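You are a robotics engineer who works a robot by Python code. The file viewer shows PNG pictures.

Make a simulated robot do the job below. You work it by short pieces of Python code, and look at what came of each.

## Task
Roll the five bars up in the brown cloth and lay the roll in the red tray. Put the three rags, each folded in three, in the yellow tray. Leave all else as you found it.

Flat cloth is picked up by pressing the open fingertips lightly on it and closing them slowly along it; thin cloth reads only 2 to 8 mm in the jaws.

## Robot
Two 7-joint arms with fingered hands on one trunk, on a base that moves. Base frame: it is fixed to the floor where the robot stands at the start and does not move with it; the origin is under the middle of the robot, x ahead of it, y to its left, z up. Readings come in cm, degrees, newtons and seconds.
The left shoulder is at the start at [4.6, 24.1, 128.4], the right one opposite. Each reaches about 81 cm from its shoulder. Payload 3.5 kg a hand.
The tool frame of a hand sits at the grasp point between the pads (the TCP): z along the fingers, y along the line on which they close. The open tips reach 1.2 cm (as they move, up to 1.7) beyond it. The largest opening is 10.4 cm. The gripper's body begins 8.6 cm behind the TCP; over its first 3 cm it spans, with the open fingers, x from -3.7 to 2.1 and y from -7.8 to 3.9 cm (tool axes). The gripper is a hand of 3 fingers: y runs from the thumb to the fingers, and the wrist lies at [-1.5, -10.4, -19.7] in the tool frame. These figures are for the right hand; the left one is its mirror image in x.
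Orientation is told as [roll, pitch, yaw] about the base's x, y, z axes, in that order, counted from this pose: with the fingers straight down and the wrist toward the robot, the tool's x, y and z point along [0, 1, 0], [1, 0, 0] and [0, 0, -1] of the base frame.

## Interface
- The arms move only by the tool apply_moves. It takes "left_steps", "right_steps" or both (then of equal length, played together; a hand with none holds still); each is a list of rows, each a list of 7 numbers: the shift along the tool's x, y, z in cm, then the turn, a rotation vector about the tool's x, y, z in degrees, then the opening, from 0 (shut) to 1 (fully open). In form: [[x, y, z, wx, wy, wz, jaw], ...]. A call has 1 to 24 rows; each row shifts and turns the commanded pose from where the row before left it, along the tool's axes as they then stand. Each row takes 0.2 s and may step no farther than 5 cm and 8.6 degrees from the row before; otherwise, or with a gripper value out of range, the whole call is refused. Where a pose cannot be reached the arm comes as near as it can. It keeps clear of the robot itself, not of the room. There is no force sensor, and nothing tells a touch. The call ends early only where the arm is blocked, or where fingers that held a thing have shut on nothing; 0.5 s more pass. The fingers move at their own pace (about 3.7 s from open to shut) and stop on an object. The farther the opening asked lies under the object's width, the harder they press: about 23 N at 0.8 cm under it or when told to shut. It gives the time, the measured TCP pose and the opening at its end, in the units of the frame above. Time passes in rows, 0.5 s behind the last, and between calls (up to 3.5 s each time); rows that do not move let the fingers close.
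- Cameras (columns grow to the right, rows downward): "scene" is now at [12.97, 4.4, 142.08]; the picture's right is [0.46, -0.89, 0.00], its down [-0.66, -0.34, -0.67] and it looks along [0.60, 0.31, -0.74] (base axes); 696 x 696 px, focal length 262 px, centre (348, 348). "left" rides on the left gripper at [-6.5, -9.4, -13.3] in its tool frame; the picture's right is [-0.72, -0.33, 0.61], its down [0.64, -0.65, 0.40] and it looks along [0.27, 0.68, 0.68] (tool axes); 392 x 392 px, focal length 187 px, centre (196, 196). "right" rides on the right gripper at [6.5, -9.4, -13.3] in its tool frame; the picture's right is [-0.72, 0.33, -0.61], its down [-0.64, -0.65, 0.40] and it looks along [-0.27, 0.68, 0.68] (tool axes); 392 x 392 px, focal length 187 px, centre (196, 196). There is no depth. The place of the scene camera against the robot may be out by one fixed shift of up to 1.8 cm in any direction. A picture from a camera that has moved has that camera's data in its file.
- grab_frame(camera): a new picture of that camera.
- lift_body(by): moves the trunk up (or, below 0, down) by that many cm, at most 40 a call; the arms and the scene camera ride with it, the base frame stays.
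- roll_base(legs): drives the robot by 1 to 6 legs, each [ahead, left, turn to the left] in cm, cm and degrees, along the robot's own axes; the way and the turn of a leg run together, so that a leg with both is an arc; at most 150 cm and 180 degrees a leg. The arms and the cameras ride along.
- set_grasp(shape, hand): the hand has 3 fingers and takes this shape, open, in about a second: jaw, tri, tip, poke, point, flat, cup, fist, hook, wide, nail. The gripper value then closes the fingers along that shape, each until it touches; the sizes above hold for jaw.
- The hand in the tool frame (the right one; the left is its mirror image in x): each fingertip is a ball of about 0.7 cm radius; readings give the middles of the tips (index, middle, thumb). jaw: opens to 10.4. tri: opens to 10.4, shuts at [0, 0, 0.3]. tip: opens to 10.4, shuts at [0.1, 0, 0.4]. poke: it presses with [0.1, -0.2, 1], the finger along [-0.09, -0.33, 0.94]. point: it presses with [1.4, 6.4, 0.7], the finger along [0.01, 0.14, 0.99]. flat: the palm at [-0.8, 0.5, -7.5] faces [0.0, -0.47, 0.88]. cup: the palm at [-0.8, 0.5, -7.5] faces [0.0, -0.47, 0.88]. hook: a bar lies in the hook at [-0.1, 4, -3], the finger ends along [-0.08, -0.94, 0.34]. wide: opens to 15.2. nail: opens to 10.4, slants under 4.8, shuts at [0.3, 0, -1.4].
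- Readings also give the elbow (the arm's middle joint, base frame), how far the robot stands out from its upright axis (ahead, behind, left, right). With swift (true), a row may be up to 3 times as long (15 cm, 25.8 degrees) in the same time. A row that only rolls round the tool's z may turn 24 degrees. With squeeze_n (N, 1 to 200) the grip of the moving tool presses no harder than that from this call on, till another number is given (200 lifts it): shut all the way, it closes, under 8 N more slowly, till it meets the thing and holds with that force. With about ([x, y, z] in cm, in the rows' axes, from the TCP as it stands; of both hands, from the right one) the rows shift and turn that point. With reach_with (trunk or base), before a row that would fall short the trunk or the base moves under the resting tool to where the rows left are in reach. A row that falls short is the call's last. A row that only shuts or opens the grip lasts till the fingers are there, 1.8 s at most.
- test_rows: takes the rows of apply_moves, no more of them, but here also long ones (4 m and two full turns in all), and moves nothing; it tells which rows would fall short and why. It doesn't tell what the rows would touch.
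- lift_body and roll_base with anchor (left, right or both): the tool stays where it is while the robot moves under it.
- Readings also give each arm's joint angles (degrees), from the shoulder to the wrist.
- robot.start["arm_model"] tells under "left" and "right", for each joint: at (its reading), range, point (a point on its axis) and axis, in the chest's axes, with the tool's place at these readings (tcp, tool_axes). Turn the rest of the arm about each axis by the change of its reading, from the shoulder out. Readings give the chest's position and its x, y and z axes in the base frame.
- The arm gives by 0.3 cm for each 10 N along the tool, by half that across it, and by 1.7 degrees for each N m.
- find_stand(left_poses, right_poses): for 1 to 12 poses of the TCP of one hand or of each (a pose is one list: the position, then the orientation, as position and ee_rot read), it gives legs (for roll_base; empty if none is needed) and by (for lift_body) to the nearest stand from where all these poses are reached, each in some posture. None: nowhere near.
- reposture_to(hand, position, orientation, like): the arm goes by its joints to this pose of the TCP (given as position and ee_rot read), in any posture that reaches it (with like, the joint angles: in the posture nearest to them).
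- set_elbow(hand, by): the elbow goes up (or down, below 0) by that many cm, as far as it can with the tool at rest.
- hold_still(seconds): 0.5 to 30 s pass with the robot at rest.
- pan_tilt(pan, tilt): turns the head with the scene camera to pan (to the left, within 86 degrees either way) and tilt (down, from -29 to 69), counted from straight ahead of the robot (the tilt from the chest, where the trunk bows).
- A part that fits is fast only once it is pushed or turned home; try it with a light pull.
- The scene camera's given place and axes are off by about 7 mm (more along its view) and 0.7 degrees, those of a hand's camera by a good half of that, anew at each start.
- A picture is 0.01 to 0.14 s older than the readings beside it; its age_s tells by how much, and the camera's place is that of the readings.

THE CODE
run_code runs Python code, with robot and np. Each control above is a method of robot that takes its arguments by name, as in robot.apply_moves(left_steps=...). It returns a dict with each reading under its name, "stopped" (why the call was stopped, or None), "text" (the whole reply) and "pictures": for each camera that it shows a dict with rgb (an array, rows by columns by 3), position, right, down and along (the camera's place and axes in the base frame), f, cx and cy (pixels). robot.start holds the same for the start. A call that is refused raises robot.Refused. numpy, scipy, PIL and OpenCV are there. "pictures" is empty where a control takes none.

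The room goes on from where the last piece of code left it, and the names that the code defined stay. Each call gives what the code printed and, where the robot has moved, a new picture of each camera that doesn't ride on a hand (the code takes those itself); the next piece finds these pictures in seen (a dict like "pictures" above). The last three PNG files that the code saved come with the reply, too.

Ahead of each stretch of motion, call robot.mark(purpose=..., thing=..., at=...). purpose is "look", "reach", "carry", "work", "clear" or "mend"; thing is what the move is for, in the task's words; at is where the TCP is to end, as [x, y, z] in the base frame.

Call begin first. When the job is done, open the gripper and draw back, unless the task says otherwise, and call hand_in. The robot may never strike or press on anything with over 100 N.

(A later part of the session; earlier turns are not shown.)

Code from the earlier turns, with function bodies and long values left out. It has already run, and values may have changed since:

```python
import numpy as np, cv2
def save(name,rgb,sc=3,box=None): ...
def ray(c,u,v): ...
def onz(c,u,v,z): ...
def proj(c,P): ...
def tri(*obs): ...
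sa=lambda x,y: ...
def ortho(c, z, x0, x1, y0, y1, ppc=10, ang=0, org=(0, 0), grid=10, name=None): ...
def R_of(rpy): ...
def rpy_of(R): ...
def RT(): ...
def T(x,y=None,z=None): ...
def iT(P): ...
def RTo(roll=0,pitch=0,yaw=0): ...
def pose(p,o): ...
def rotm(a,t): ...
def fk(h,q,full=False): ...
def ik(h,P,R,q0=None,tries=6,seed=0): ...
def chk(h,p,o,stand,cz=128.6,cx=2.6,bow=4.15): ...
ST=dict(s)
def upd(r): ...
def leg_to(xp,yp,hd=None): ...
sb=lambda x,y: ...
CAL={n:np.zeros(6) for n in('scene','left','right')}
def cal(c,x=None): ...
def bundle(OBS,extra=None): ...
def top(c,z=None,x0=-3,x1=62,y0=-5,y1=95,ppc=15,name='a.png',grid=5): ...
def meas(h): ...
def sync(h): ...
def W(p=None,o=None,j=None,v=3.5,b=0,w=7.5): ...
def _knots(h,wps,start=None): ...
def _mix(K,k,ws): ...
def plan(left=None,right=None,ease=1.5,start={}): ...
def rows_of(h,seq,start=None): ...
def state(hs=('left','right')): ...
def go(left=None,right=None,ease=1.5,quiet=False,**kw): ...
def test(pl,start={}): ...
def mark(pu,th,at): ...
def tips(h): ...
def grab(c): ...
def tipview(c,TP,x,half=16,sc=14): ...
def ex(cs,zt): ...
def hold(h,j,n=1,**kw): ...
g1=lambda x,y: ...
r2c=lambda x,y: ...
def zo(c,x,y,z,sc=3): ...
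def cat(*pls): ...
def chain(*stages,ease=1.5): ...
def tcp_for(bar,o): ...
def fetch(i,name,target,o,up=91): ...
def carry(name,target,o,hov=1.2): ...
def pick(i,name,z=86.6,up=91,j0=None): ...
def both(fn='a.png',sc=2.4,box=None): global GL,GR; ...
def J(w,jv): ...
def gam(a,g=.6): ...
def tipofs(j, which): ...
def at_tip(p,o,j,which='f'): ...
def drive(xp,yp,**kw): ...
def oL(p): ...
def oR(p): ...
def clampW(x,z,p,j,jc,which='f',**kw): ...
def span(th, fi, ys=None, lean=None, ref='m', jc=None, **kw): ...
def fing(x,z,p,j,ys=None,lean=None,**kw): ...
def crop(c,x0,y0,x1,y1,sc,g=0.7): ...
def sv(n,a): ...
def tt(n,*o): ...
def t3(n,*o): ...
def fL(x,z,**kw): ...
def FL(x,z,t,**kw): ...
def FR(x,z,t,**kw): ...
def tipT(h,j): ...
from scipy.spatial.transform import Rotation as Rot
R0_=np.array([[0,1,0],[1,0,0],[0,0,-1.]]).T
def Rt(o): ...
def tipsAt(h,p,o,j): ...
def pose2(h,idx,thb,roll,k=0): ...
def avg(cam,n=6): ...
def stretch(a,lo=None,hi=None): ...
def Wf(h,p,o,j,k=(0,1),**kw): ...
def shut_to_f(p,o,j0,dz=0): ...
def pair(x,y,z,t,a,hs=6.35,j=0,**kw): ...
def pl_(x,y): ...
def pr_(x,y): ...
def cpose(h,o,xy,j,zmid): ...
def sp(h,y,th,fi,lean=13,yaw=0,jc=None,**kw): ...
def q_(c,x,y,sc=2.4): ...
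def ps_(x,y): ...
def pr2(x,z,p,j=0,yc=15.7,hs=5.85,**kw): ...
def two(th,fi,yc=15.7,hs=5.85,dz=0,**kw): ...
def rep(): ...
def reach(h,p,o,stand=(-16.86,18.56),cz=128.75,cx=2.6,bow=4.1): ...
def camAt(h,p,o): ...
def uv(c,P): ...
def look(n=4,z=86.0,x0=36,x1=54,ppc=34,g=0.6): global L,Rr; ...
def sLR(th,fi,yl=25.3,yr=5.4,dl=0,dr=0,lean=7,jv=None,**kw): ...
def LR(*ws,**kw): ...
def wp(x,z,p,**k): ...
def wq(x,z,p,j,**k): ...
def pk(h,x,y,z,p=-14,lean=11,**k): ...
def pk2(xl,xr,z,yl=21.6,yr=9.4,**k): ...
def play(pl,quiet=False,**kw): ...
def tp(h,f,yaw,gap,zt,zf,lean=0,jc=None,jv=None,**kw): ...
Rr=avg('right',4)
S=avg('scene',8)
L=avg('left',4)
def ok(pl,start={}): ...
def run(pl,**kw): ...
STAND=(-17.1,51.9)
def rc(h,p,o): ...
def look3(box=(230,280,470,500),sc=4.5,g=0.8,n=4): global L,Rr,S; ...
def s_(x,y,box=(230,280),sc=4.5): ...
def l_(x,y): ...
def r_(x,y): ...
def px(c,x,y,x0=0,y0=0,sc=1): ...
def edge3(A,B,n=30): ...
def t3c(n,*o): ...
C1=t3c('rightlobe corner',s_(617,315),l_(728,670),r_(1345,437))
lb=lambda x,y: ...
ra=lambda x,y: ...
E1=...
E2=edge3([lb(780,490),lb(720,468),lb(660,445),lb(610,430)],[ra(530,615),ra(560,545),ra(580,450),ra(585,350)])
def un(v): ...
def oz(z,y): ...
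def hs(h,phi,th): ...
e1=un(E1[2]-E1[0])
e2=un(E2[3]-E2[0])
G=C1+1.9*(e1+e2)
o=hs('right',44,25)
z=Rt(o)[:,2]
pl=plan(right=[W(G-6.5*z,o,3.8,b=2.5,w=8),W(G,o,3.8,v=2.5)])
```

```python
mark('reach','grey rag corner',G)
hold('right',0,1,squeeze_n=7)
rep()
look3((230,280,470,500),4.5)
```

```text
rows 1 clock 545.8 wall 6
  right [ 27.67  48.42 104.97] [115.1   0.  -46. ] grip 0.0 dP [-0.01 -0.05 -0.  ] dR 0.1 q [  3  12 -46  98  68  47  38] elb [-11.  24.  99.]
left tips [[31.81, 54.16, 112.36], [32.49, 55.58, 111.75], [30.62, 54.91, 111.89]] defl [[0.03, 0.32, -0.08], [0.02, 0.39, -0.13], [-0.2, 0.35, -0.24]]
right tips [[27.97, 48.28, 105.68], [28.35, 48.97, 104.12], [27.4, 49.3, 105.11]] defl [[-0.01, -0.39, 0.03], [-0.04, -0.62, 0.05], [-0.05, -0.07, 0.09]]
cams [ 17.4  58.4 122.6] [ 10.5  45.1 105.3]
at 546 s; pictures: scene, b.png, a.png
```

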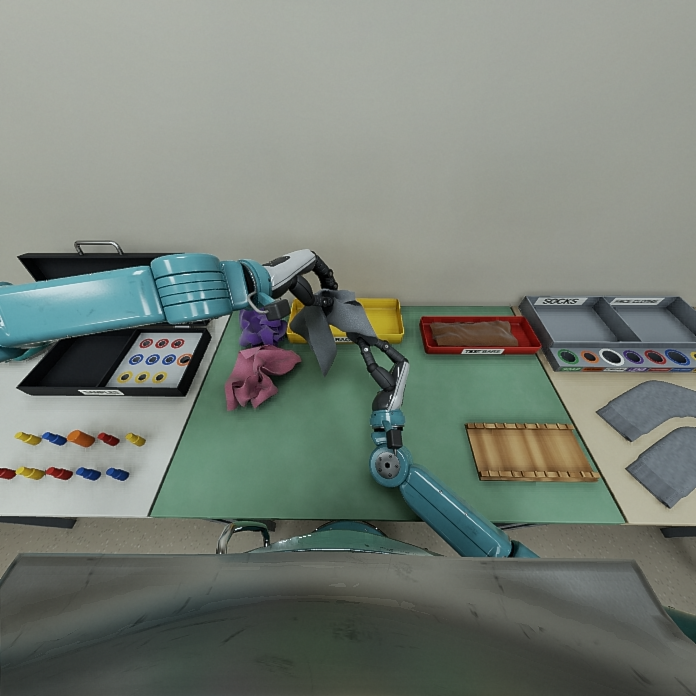

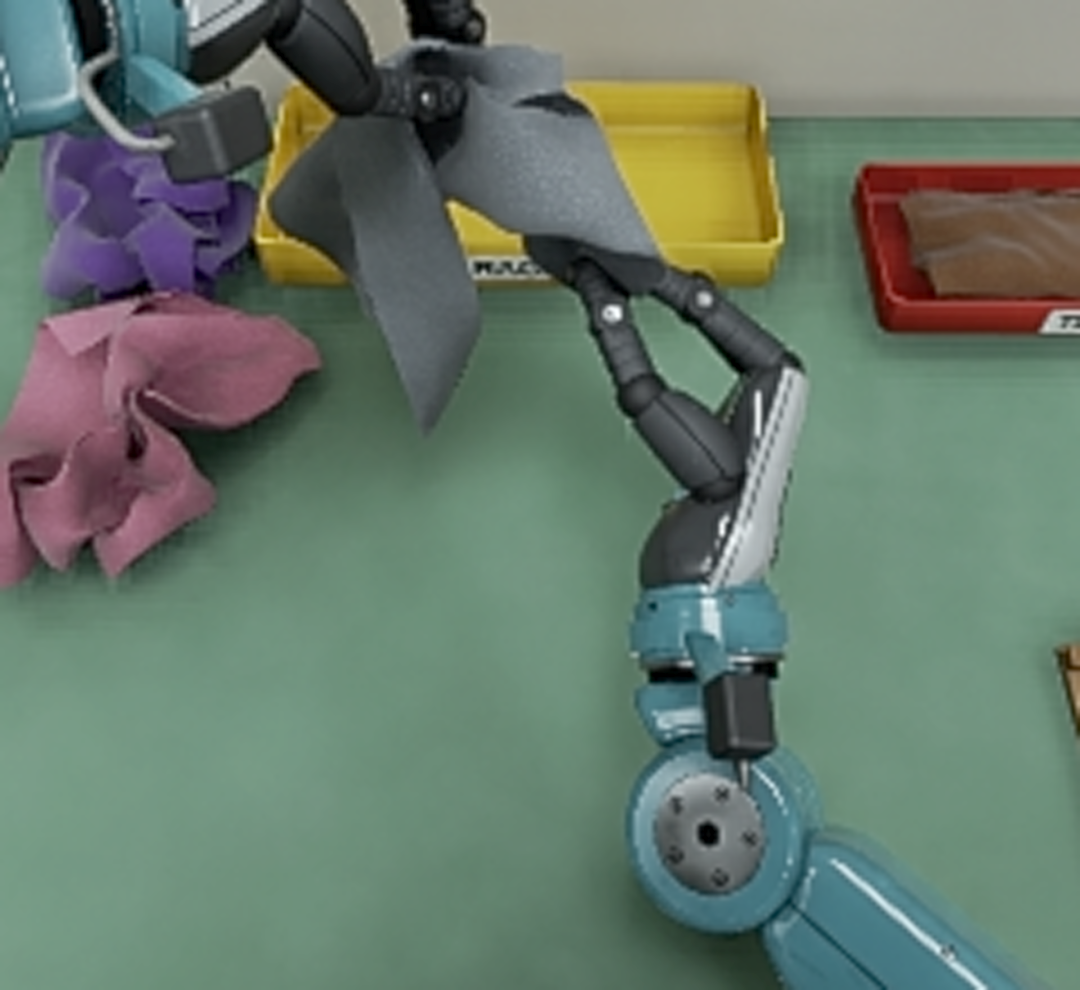

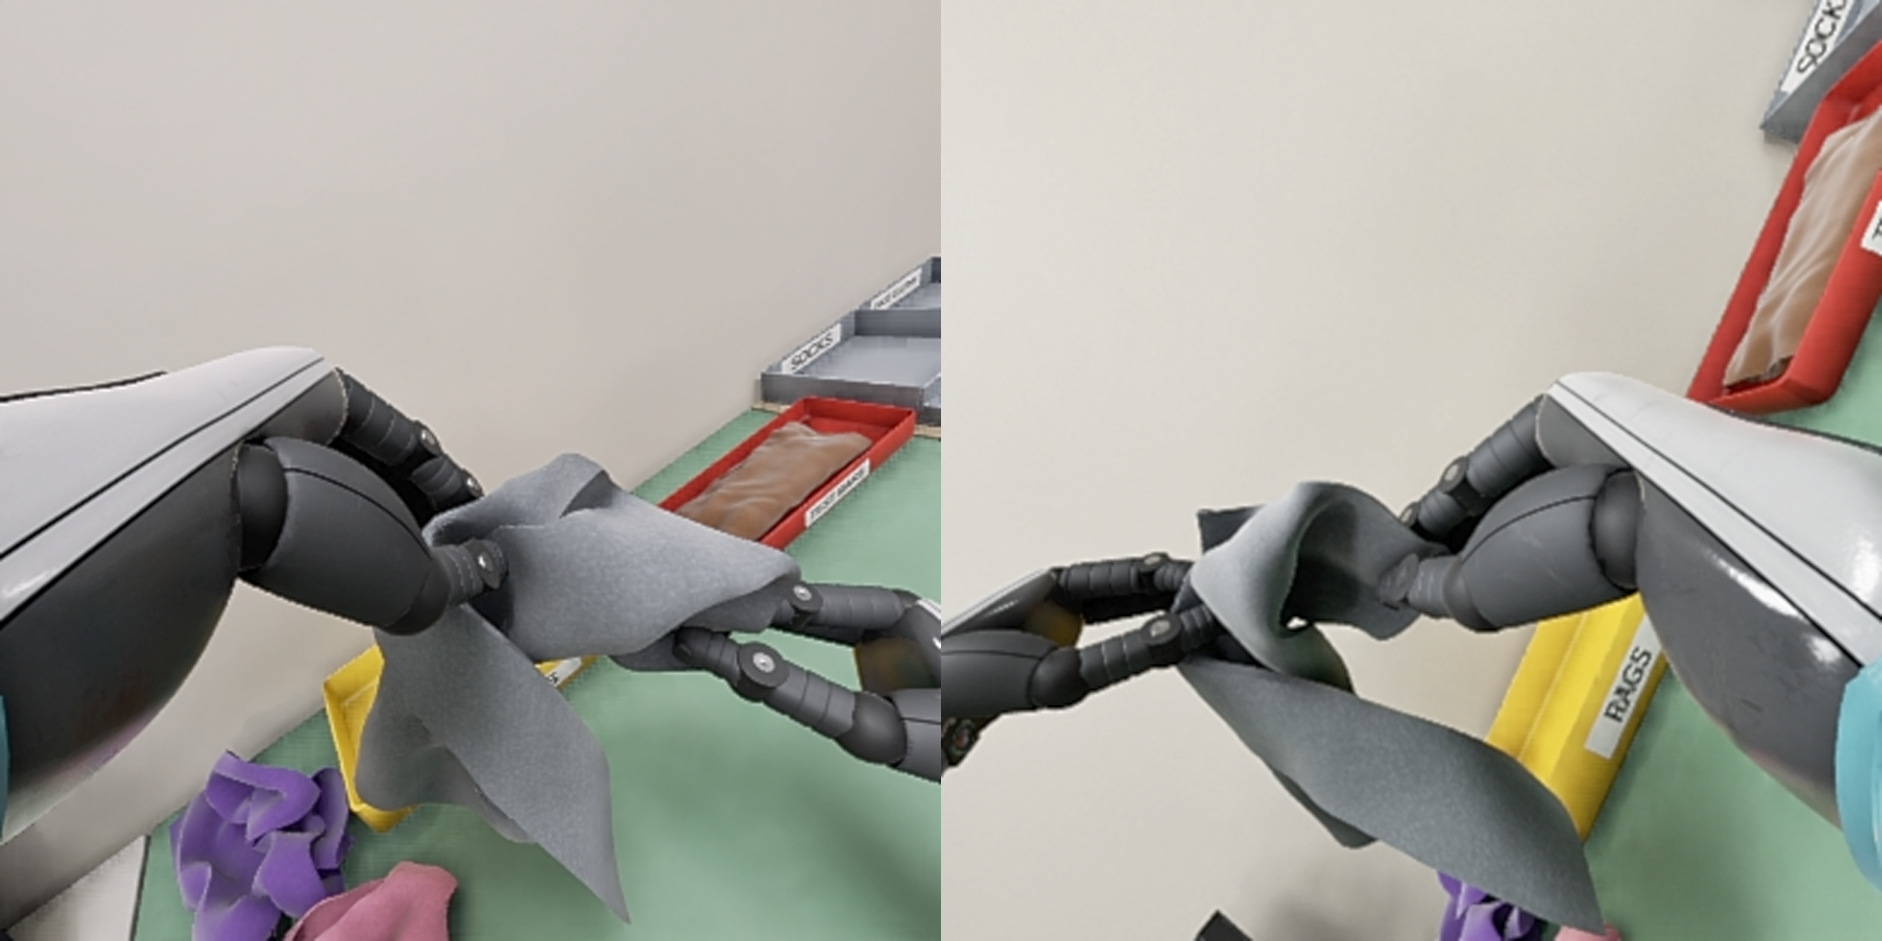

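```python
print(ST['trunk travel left (down, up)'])
for p,o in [((30,44,113),[35,-25,-10]),((32,43,120),[10,-35,0]),((32,43,120),[10,-20,0]),((34,43,122),[15,-30,0]),((34,43,122),[0,-45,0]),((30,43,118),[20,-30,0])]:
    print('R',p,o,rc('right',p,o))
for p,o in [((28,65,107),[-50,-25,-5]),((28,65,107),[-70,-15,0]),((30,60,102),[-90,0,0]),((30,60,102),[-90,0,30]),((30,60,102),[-90,0,-20])]:
    print('L',p,o,rc('left',p,o))
pl=chain(dict(right=[W((30,44,113),[35,-25,-10],w=8)],left=[W((31,55,109),[-25,-20,-15])]),dict(n=1,left=3.5),
         dict(right=[W((33,43,121),[12,-30,0])],left=[W((29,65,109),[-50,-25,-5],4)]))
test(pl)
```

```text
[-38.3, 37.1]
R (30, 44, 113) [35, -25, -10] (0.0, [44, 40, -50, 138, 8, -74, 86])
R (32, 43, 120) [10, -35, 0] (0.0, [89, 41, -82, 136, 18, -89, 92])
R (32, 43, 120) [10, -20, 0] (0.0, [102, 41, -86, 128, 44, -83, 92])
R (34, 43, 122) [15, -30, 0] (0.0, [92, 43, -78, 130, 30, -79, 90])
R (34, 43, 122) [0, -45, 0] (0.0, [63, 26, -59, 133, -8, -99, 61])
R (30, 43, 118) [20, -30, 0] (0.0, [75, 47, -71, 140, 20, -79, 90])
L (28, 65, 107) [-50, -25, -5] (0.0, [15, 55, -28, 124, 54, -20, 45])
L (28, 65, 107) [-70, -15, 0] (0.0, [6, 39, -13, 116, 90, -30, 17])
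L (30, 60, 102) [-90, 0, 0] (0.0, [9, 23, -16, 97, 107, -36, 8])
L (30, 60, 102) [-90, 0, 30] (0.0, [-6, 13, -18, 113, 19, -9, 80])
L (30, 60, 102) [-90, 0, -20] (0.0, [22, 17, -11, 78, 108, -67, 3])
Traceback (most recent call last):
  File "code226", line 6, in <module>
    pl=chain(dict(right=[W((30,44,113),[35,-25,-10],w=8)],left=[W((31,55,109),[-25,-20,-15])]),dict(n=1,left=3.5),
  File "code20", line 11, in chain
    out=pl if out is None else cat(out,pl)
                               ~~~^^^^^^^^
  File "code20", line 3, in cat
    return {h:sum([p_[h] for p_ in pls],[]) for h in pls[0]}
                   ~~^^^
KeyError: 'right'
at 546 s; pictures: none, as the robot has not moved
```

```python
pl=chain(dict(right=[W((30,44,113),[35,-25,-10],w=8)],left=[W((31,55,109),[-25,-20,-15])]),dict(n=1,left=3.8,right=None),
         dict(right=[W((33,43,121),[12,-30,0])],left=[W((28,66,110),[-50,-25,-5],4)]))
mark('work','grey rag: hang it by a corner',(33,43,121))
run(pl,squeeze_n=7)
look3((260,250,480,470),4.5)
```

```text
18 1 right hand would fall short: row 10, 11, 14, 15, 16, 17, 18 (row 10: joint 5 at its end (1 is at the shoulder); short by 0.8 cm and 7.0 degrees; another posture of the arm reaches the last pose; with reach_with the robot looks for a place from which the rows are in reach)
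Traceback (most recent call last):
  File "code227", line 4, in <module>
    run(pl,squeeze_n=7)
    ~~~^^^^^^^^^^^^^^^^
  File "code218", line 10, in run
    if not ok(pl): raise RuntimeError('not in reach')
                   ^^^^^^^^^^^^^^^^^^^^^^^^^^^^^^^^^^
RuntimeError: not in reach
at 546 s; pictures: scene
```

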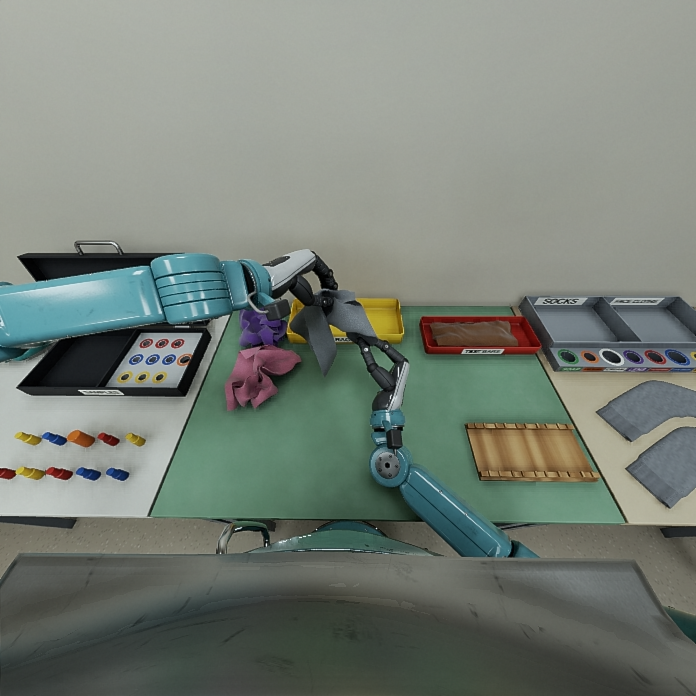

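```python
RC=Rot.from_euler('y',4.1,degrees=True).as_matrix()
def fkT(h,q):
    P,R=fk(h,q);return RC@P+np.array([STAND[0]+2.6,STAND[1],128.75]),RC@R
def eul(R): return Rot.from_matrix(R@R0_.T).as_euler('xyz',degrees=True)
def qnow(h): return np.array(ST[h+'_joint angles'])
def jpath(h,q1,n=6,q0=None):
    q0=qnow(h) if q0 is None else np.array(q0)
    out=[]
    for t in np.linspace(0,1,n+1):
        P,R=fkT(h,q0+(np.array(q1)-q0)*t);out.append((P,eul(R)));print(round(t,2),P.round(1),eul(R).round(0))
    return out
jp=jpath('right',[44,40,-50,138,8,-74,86])
for mid in ([75,-10,-20],[80,-20,-10],[85,-25,0],[85,-30,-15]):
    pl=chain(dict(right=[W((28.5,46,108),mid,w=8,b=2),W((30,44,113),[35,-25,-10],w=8)],left=[W((31,55,111)),W((31,55,109),[-25,-20,-15])]),dict(n=1,left=3.8,right=None),
         dict(right=[W((33,43,121),[12,-30,0])],left=[W((28,66,110),[-50,-25,-5],4)]))
    print(mid,ok(pl))
```

```text
0.0 [ 27.6  47.9 104.9] [115.   0. -46.]
0.17 [ 26.3  54.1 110.6] [113. -12. -25.]
0.33 [ 23.8  58.2 112.5] [ 99. -20.  -7.]
0.5 [ 22.7  59.2 111.5] [ 80. -22.   6.]
0.67 [ 23.9  56.9 110. ] [ 60. -21.  10.]
0.83 [ 27.   51.6 110.2] [ 44. -21.   4.]
1.0 [ 30.1  44.1 113.4] [ 35. -25. -10.]
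[75, -10, -20] True
[80, -20, -10] True
[85, -25, 0] True
[85, -30, -15] True
at 546 s; pictures: scene
```

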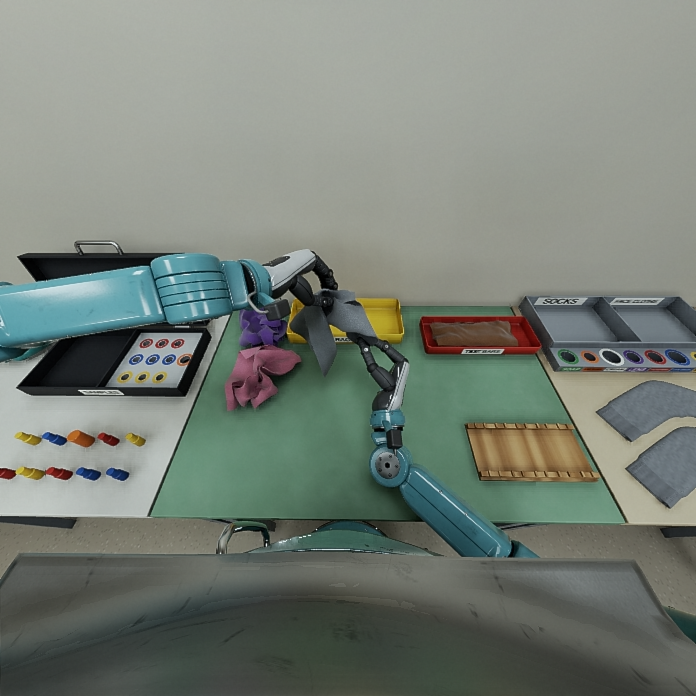

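```python
pl=chain(dict(right=[W((28.5,46,108),[80,-20,-10],w=8,b=2),W((30,44,113),[35,-25,-10],w=8)],left=[W((31,55,111)),W((31,55,109),[-25,-20,-15])]),dict(n=1,left=3.8,right=None),
         dict(right=[W((33,43,121),[12,-30,0])],left=[W((28,66,110),[-50,-25,-5],4)]))
mark('work','grey rag: hang it by a corner',(33,43,121))
run(pl,squeeze_n=7)
look3((260,250,480,470),4.5)
```

```text
rows 19 clock 551.3 wall 13
  left [ 28.07  66.06 109.97] [-50.4 -24.8  -4.8] grip 3.98 dP [ 0.07  0.06 -0.03] dR 0.4 q [ 46  70 -63 126   8 -11 106] elb [ -3. 104. 120.]
  right [ 33.06  42.91 120.99] [ 12.1 -30.1  -0.1] grip 0.0 dP [ 0.06 -0.09 -0.01] dR 0.1 q [  47   13  -29  133    6 -100   41] elb [ 10.  23. 109.]
cams [ 14.3  73.3 118.2] [ 17.7  46.6 128.7]
at 552 s; pictures: scene, b.png, a.png
```

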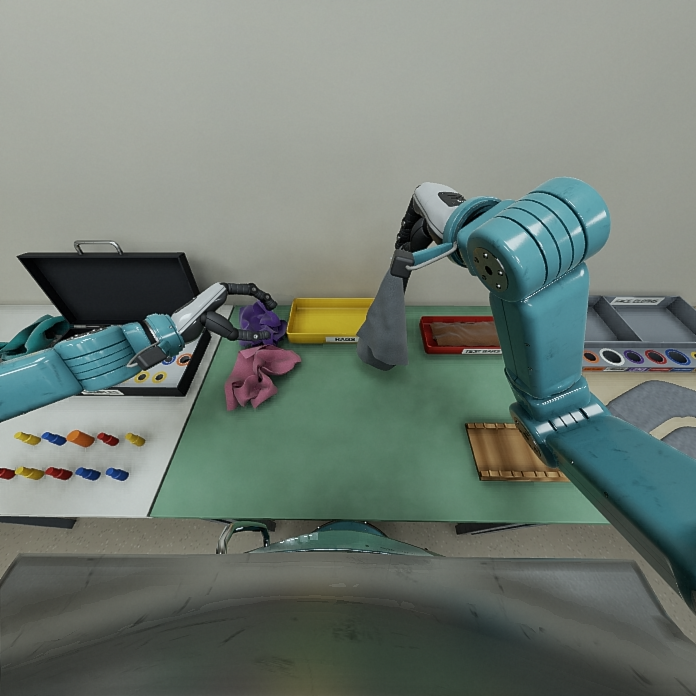

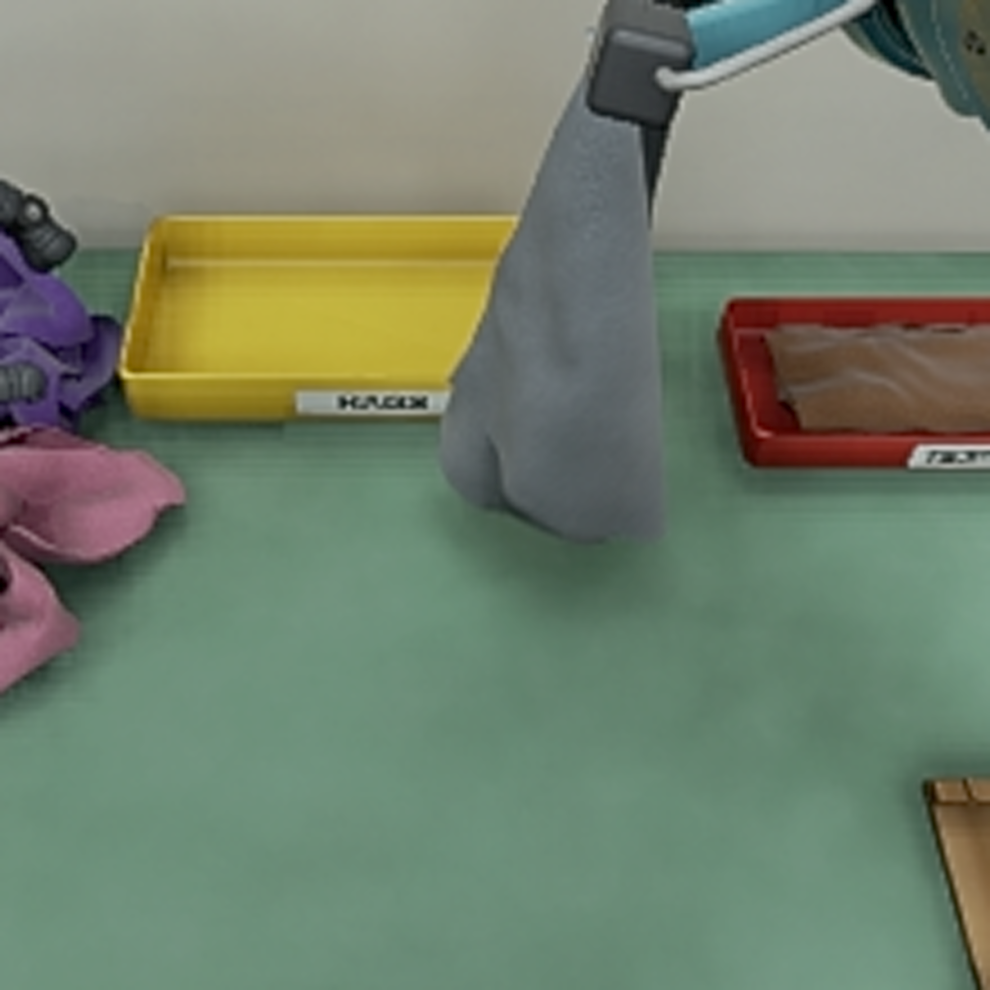

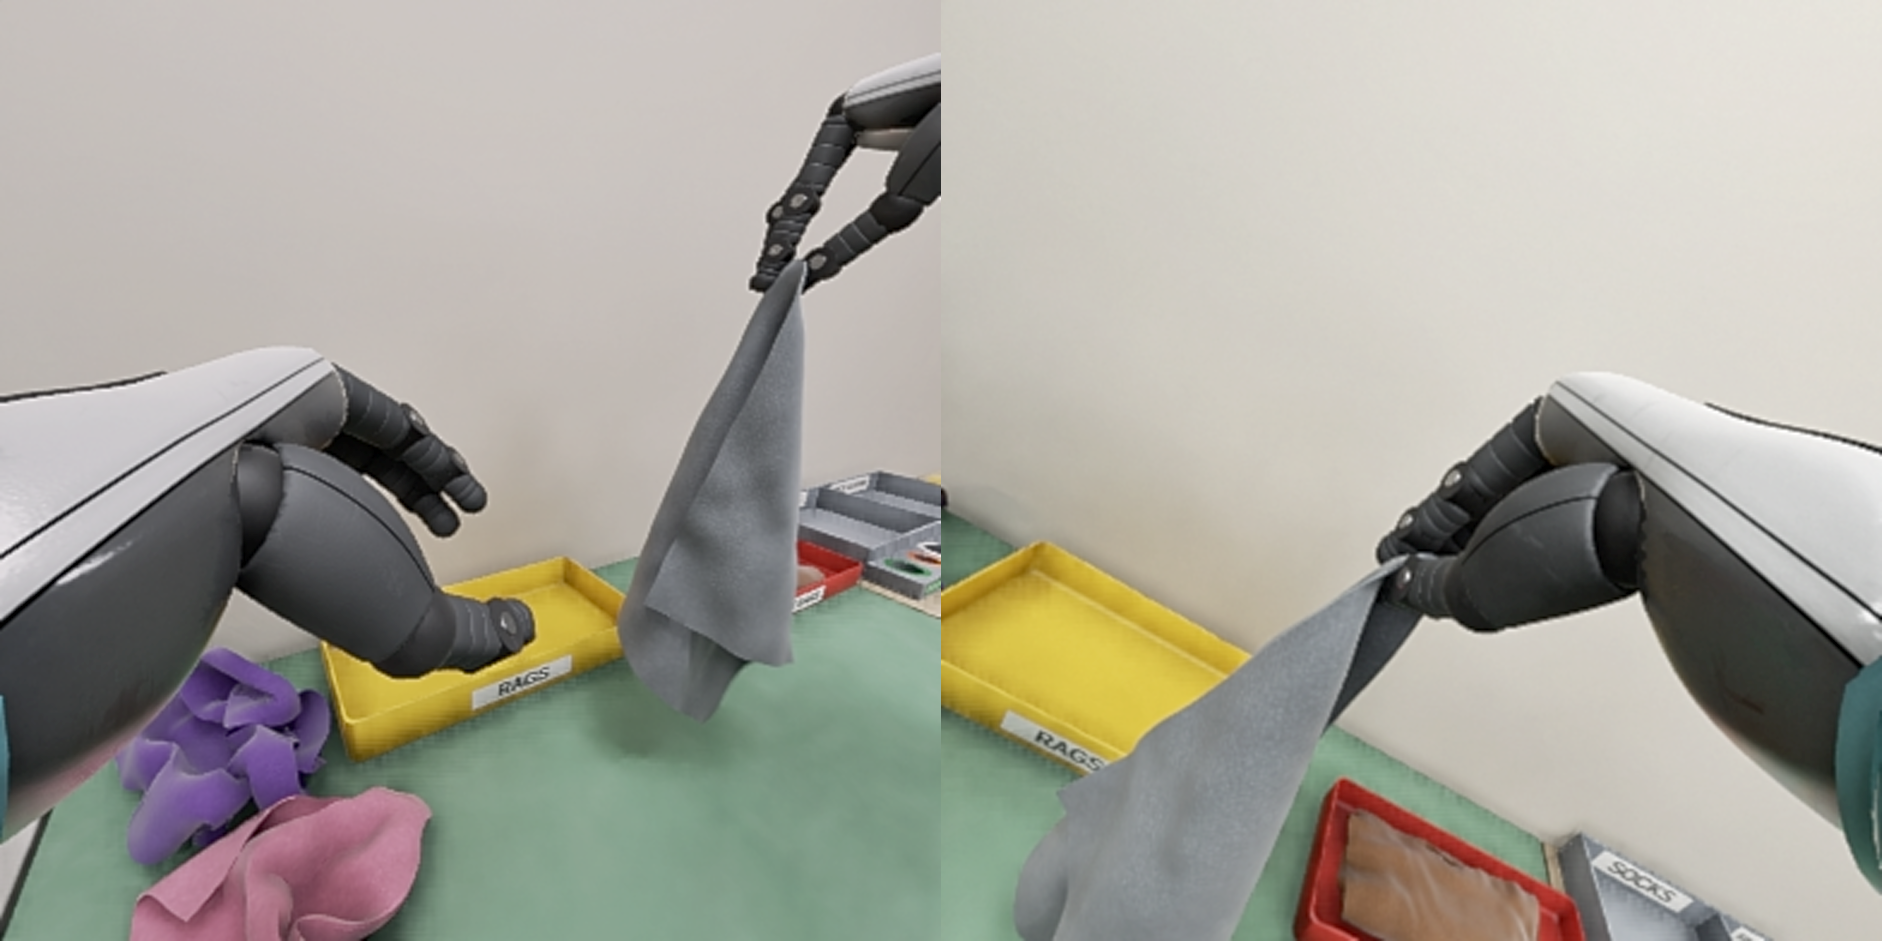

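```python
look3((260,250,480,470),4.5,n=6)
sv('a.png',np.hstack([crop(L,240,180,350,310,7,.8),crop(Rr,10,262,140,392,7,.8)]))
sv('b.png',crop(S,340,290,430,390,9,.8))
```

```text
cams [ 14.4  73.3 118.2] [ 17.7  46.6 128.7]
at 553 s; pictures: a.png, b.png
```

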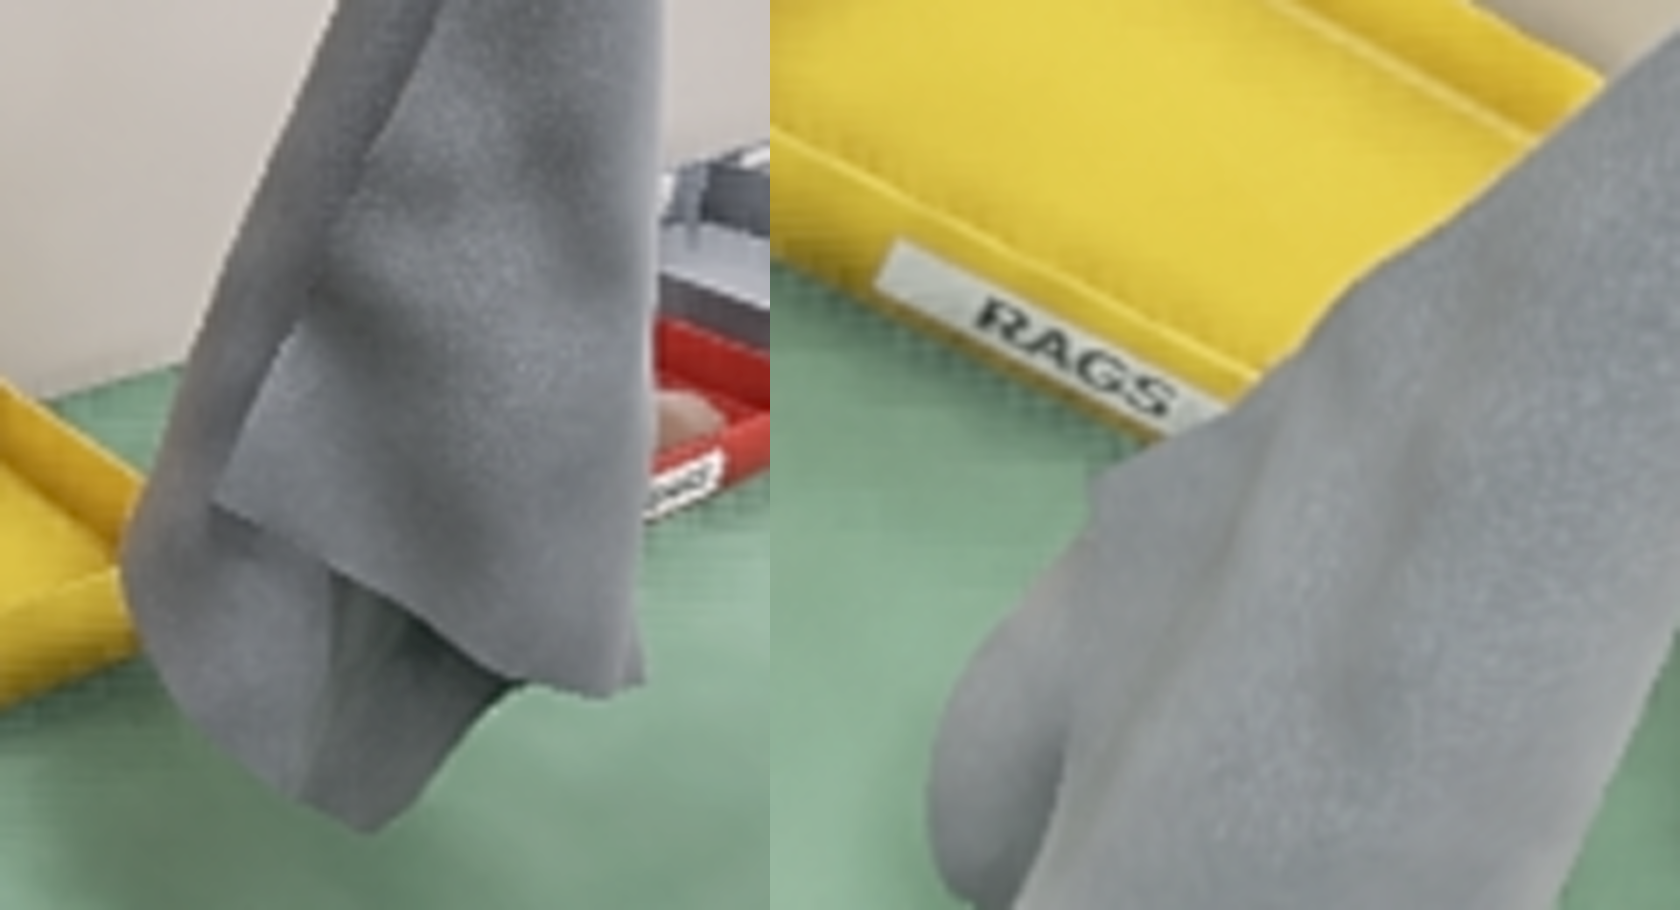

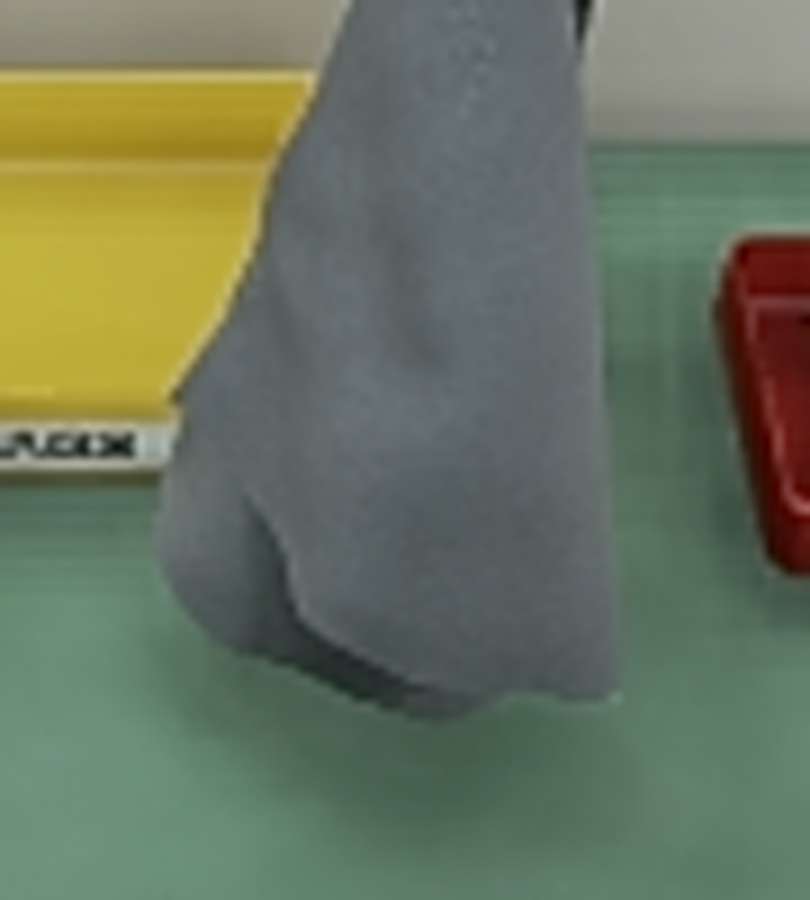

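```python
la=lambda x,y:px(L,x,y,240,180,7); ra=lambda x,y:px(Rr,x-770,y,10,262,7); sb_=lambda x,y:px(S,x,y,340,290,9)
C=t3c('corner',la(212,503),ra(1088,478),sb_(170,402))
print('top edge');E1=edge3([la(212,503),la(240,440),la(270,370),la(305,300),la(365,160),la(440,10)],[ra(1088,478),ra(1220,420),ra(1300,350),ra(1350,285),ra(1450,220),ra(1680,30)])
print('side edge');E2=edge3([la(212,503),la(270,535),la(335,570),la(420,620),la(510,675),la(600,697)],[sb_(170,402),sb_(245,485),sb_(285,560),sb_(300,615),sb_(400,675),sb_(500,695),sb_(620,700)])
t3c('bottom',la(370,835),sb_(445,718))
t3c('bulge',la(120,560),sb_(160,540))
t3c('right',la(645,685),sb_(620,700))
print(tips('right').round(1))
```

```text
corner [33.84 49.55 99.61] [0.05, 0.13, 0.08]
top edge
[33.9 49.6 99.6] 0.09
[ 33.7  49.  101.2] 0.0
[ 33.8  48.1 102.8] 0.01
[ 33.4  47.8 104.8] 0.0
[ 32.8  47.5 108.4] 0.01
[ 32.3  46.6 111.8] 0.0
side edge
[33.8 49.6 99.6] 0.02
[32.8 48.6 99.1] 0.01
[31.7 47.6 98.5] 0.01
[30.  46.8 98. ] 0.0
[28.4 45.7 97.3] 0.01
[27.9 42.9 96.1] 0.0
bottom [33.31 41.39 86.21] [0.06, 0.06]
bulge [34.39 49.99 95.94] [1.68, 1.68]
right [29.01 38.18 93.71] [0.01, 0.01]
[[ 33.5  43.6 120.9]
 [ 33.5  41.9 120.5]
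 [ 32.6  43.  120.2]]
at 553 s; pictures: none, as the robot has not moved
```

```python
for p,o in [((33,45,121),[-25,-30,40]),((33,45,121),[-35,-30,40]),((33,45,121),[-25,-30,20]),((33,45,121),[-25,-45,30]),((33,45,121),[-40,-25,55]),((36,45,121),[-40,-25,35])]:
    print(p,o,rc('right',p,o),ok(plan(right=[W(p,o)])))
```

```text
(33, 45, 121) [-25, -30, 40] (0.0, [88, 39, -76, 131, 25, -78, 51]) True
(33, 45, 121) [-35, -30, 40] (0.0, [97, 34, -88, 132, 19, -87, 57]) True
(33, 45, 121) [-25, -30, 20] (0.0, [115, 24, -104, 126, 34, -93, 84]) True
(33, 45, 121) [-25, -45, 30] (0.0, [60, 28, -61, 135, -8, -88, 44]) True
(33, 45, 121) [-40, -25, 55] (0.0, [88, 40, -78, 132, 23, -74, 37]) True
(36, 45, 121) [-40, -25, 35] (0.0, [106, 26, -97, 121, 26, -90, 59]) True
at 553 s; pictures: scene
```

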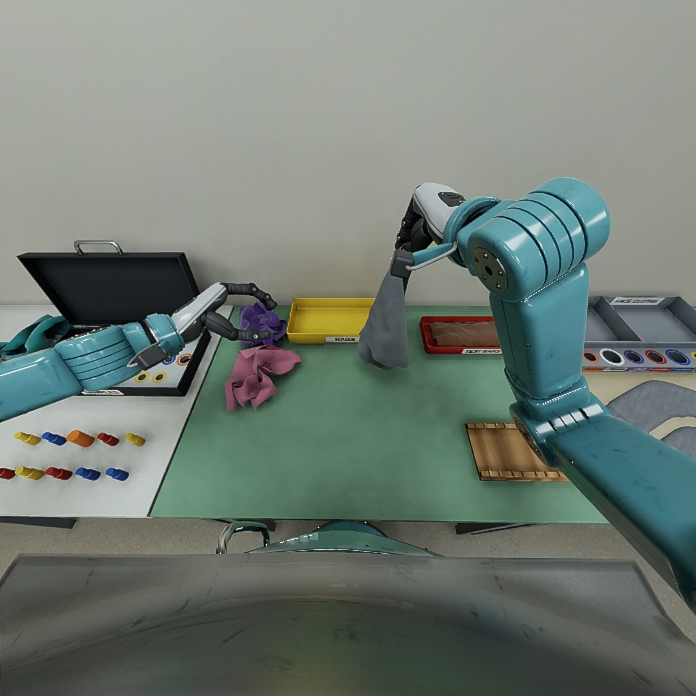

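```python
mark('work','grey rag: offer its second corner',(33,46,122))
run(plan(right=[W((33,46,122),[-28,-28,42],w=7)]),squeeze_n=7)
look3((270,230,470,430),5,n=6)
```

```text
rows 8 clock 555.3 wall 3
  right [ 33.04  45.92 121.96] [-28.  -28.   41.9] grip 0.0 dP [ 0.04 -0.08 -0.04] dR 0.1 q [ 58  19 -42 130  15 -94  15] elb [ 13.  20. 113.]
cams [ 14.4  73.3 118.2] [ 15.9  46.7 125.3]
at 556 s; pictures: scene, b.png, a.png
```

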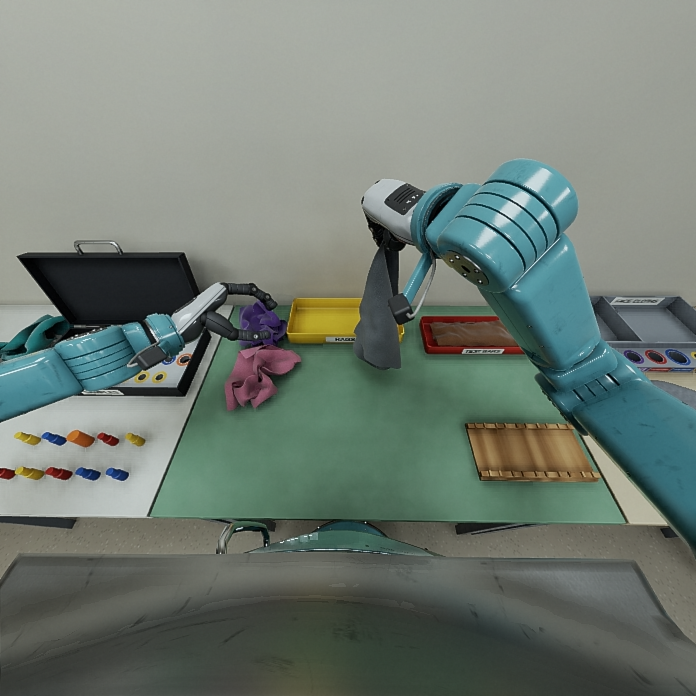

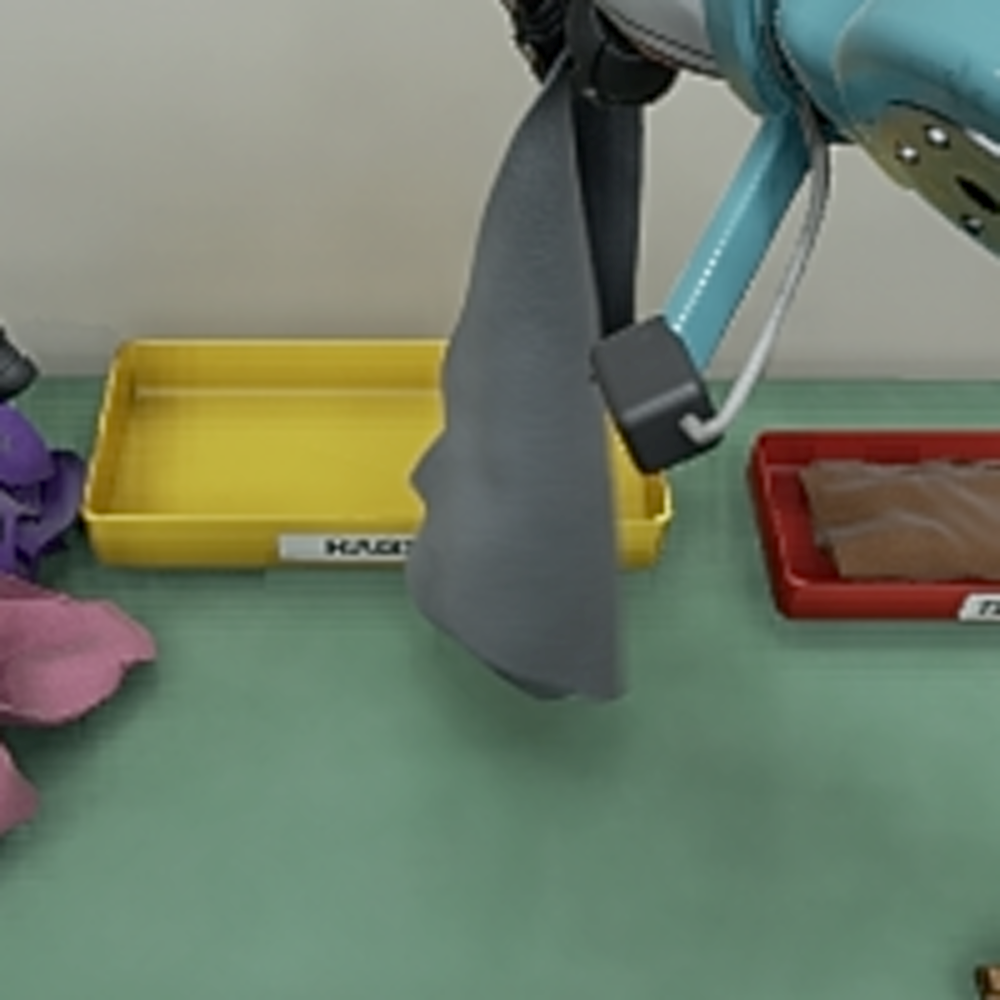

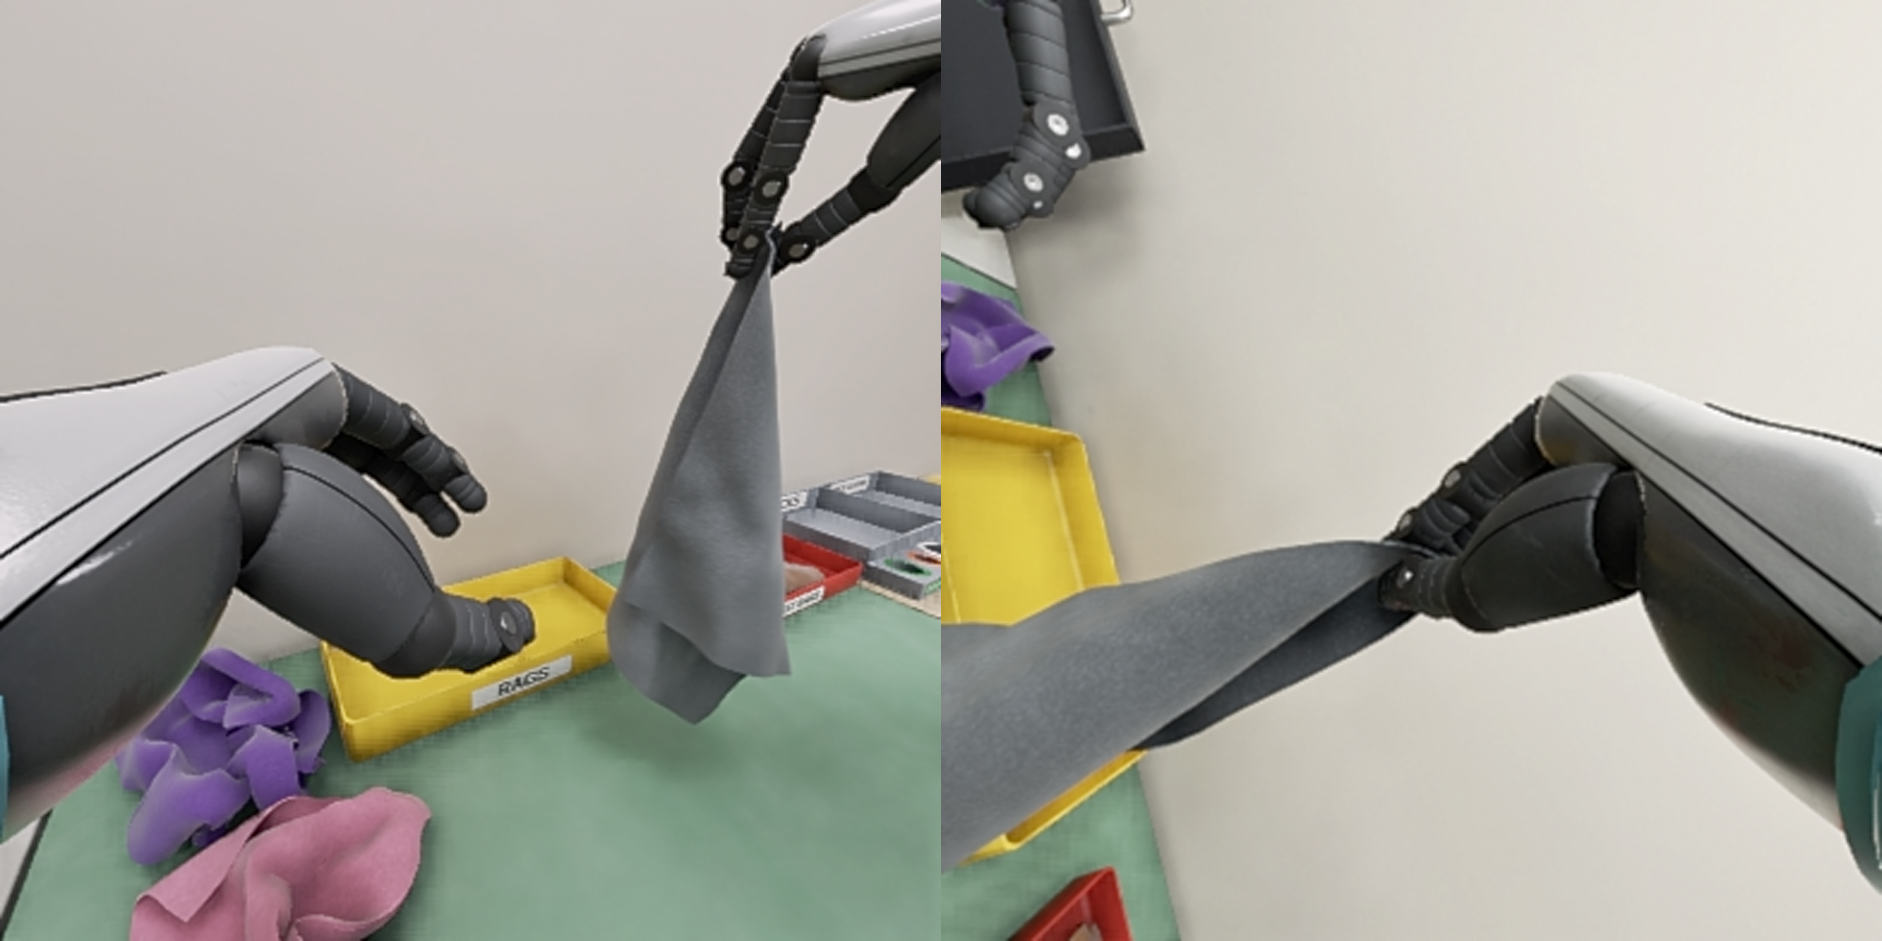

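```python
look3((270,230,470,430),5,n=6)
sv('a.png',np.hstack([crop(L,235,180,345,310,7,.8),crop(L,280,70,370,200,7,.8)]))
sv('b.png',crop(S,340,290,430,390,9,.8))
```

```text
cams [ 14.4  73.3 118.2] [ 15.9  46.7 125.3]
at 560 s; pictures: a.png, b.png
```

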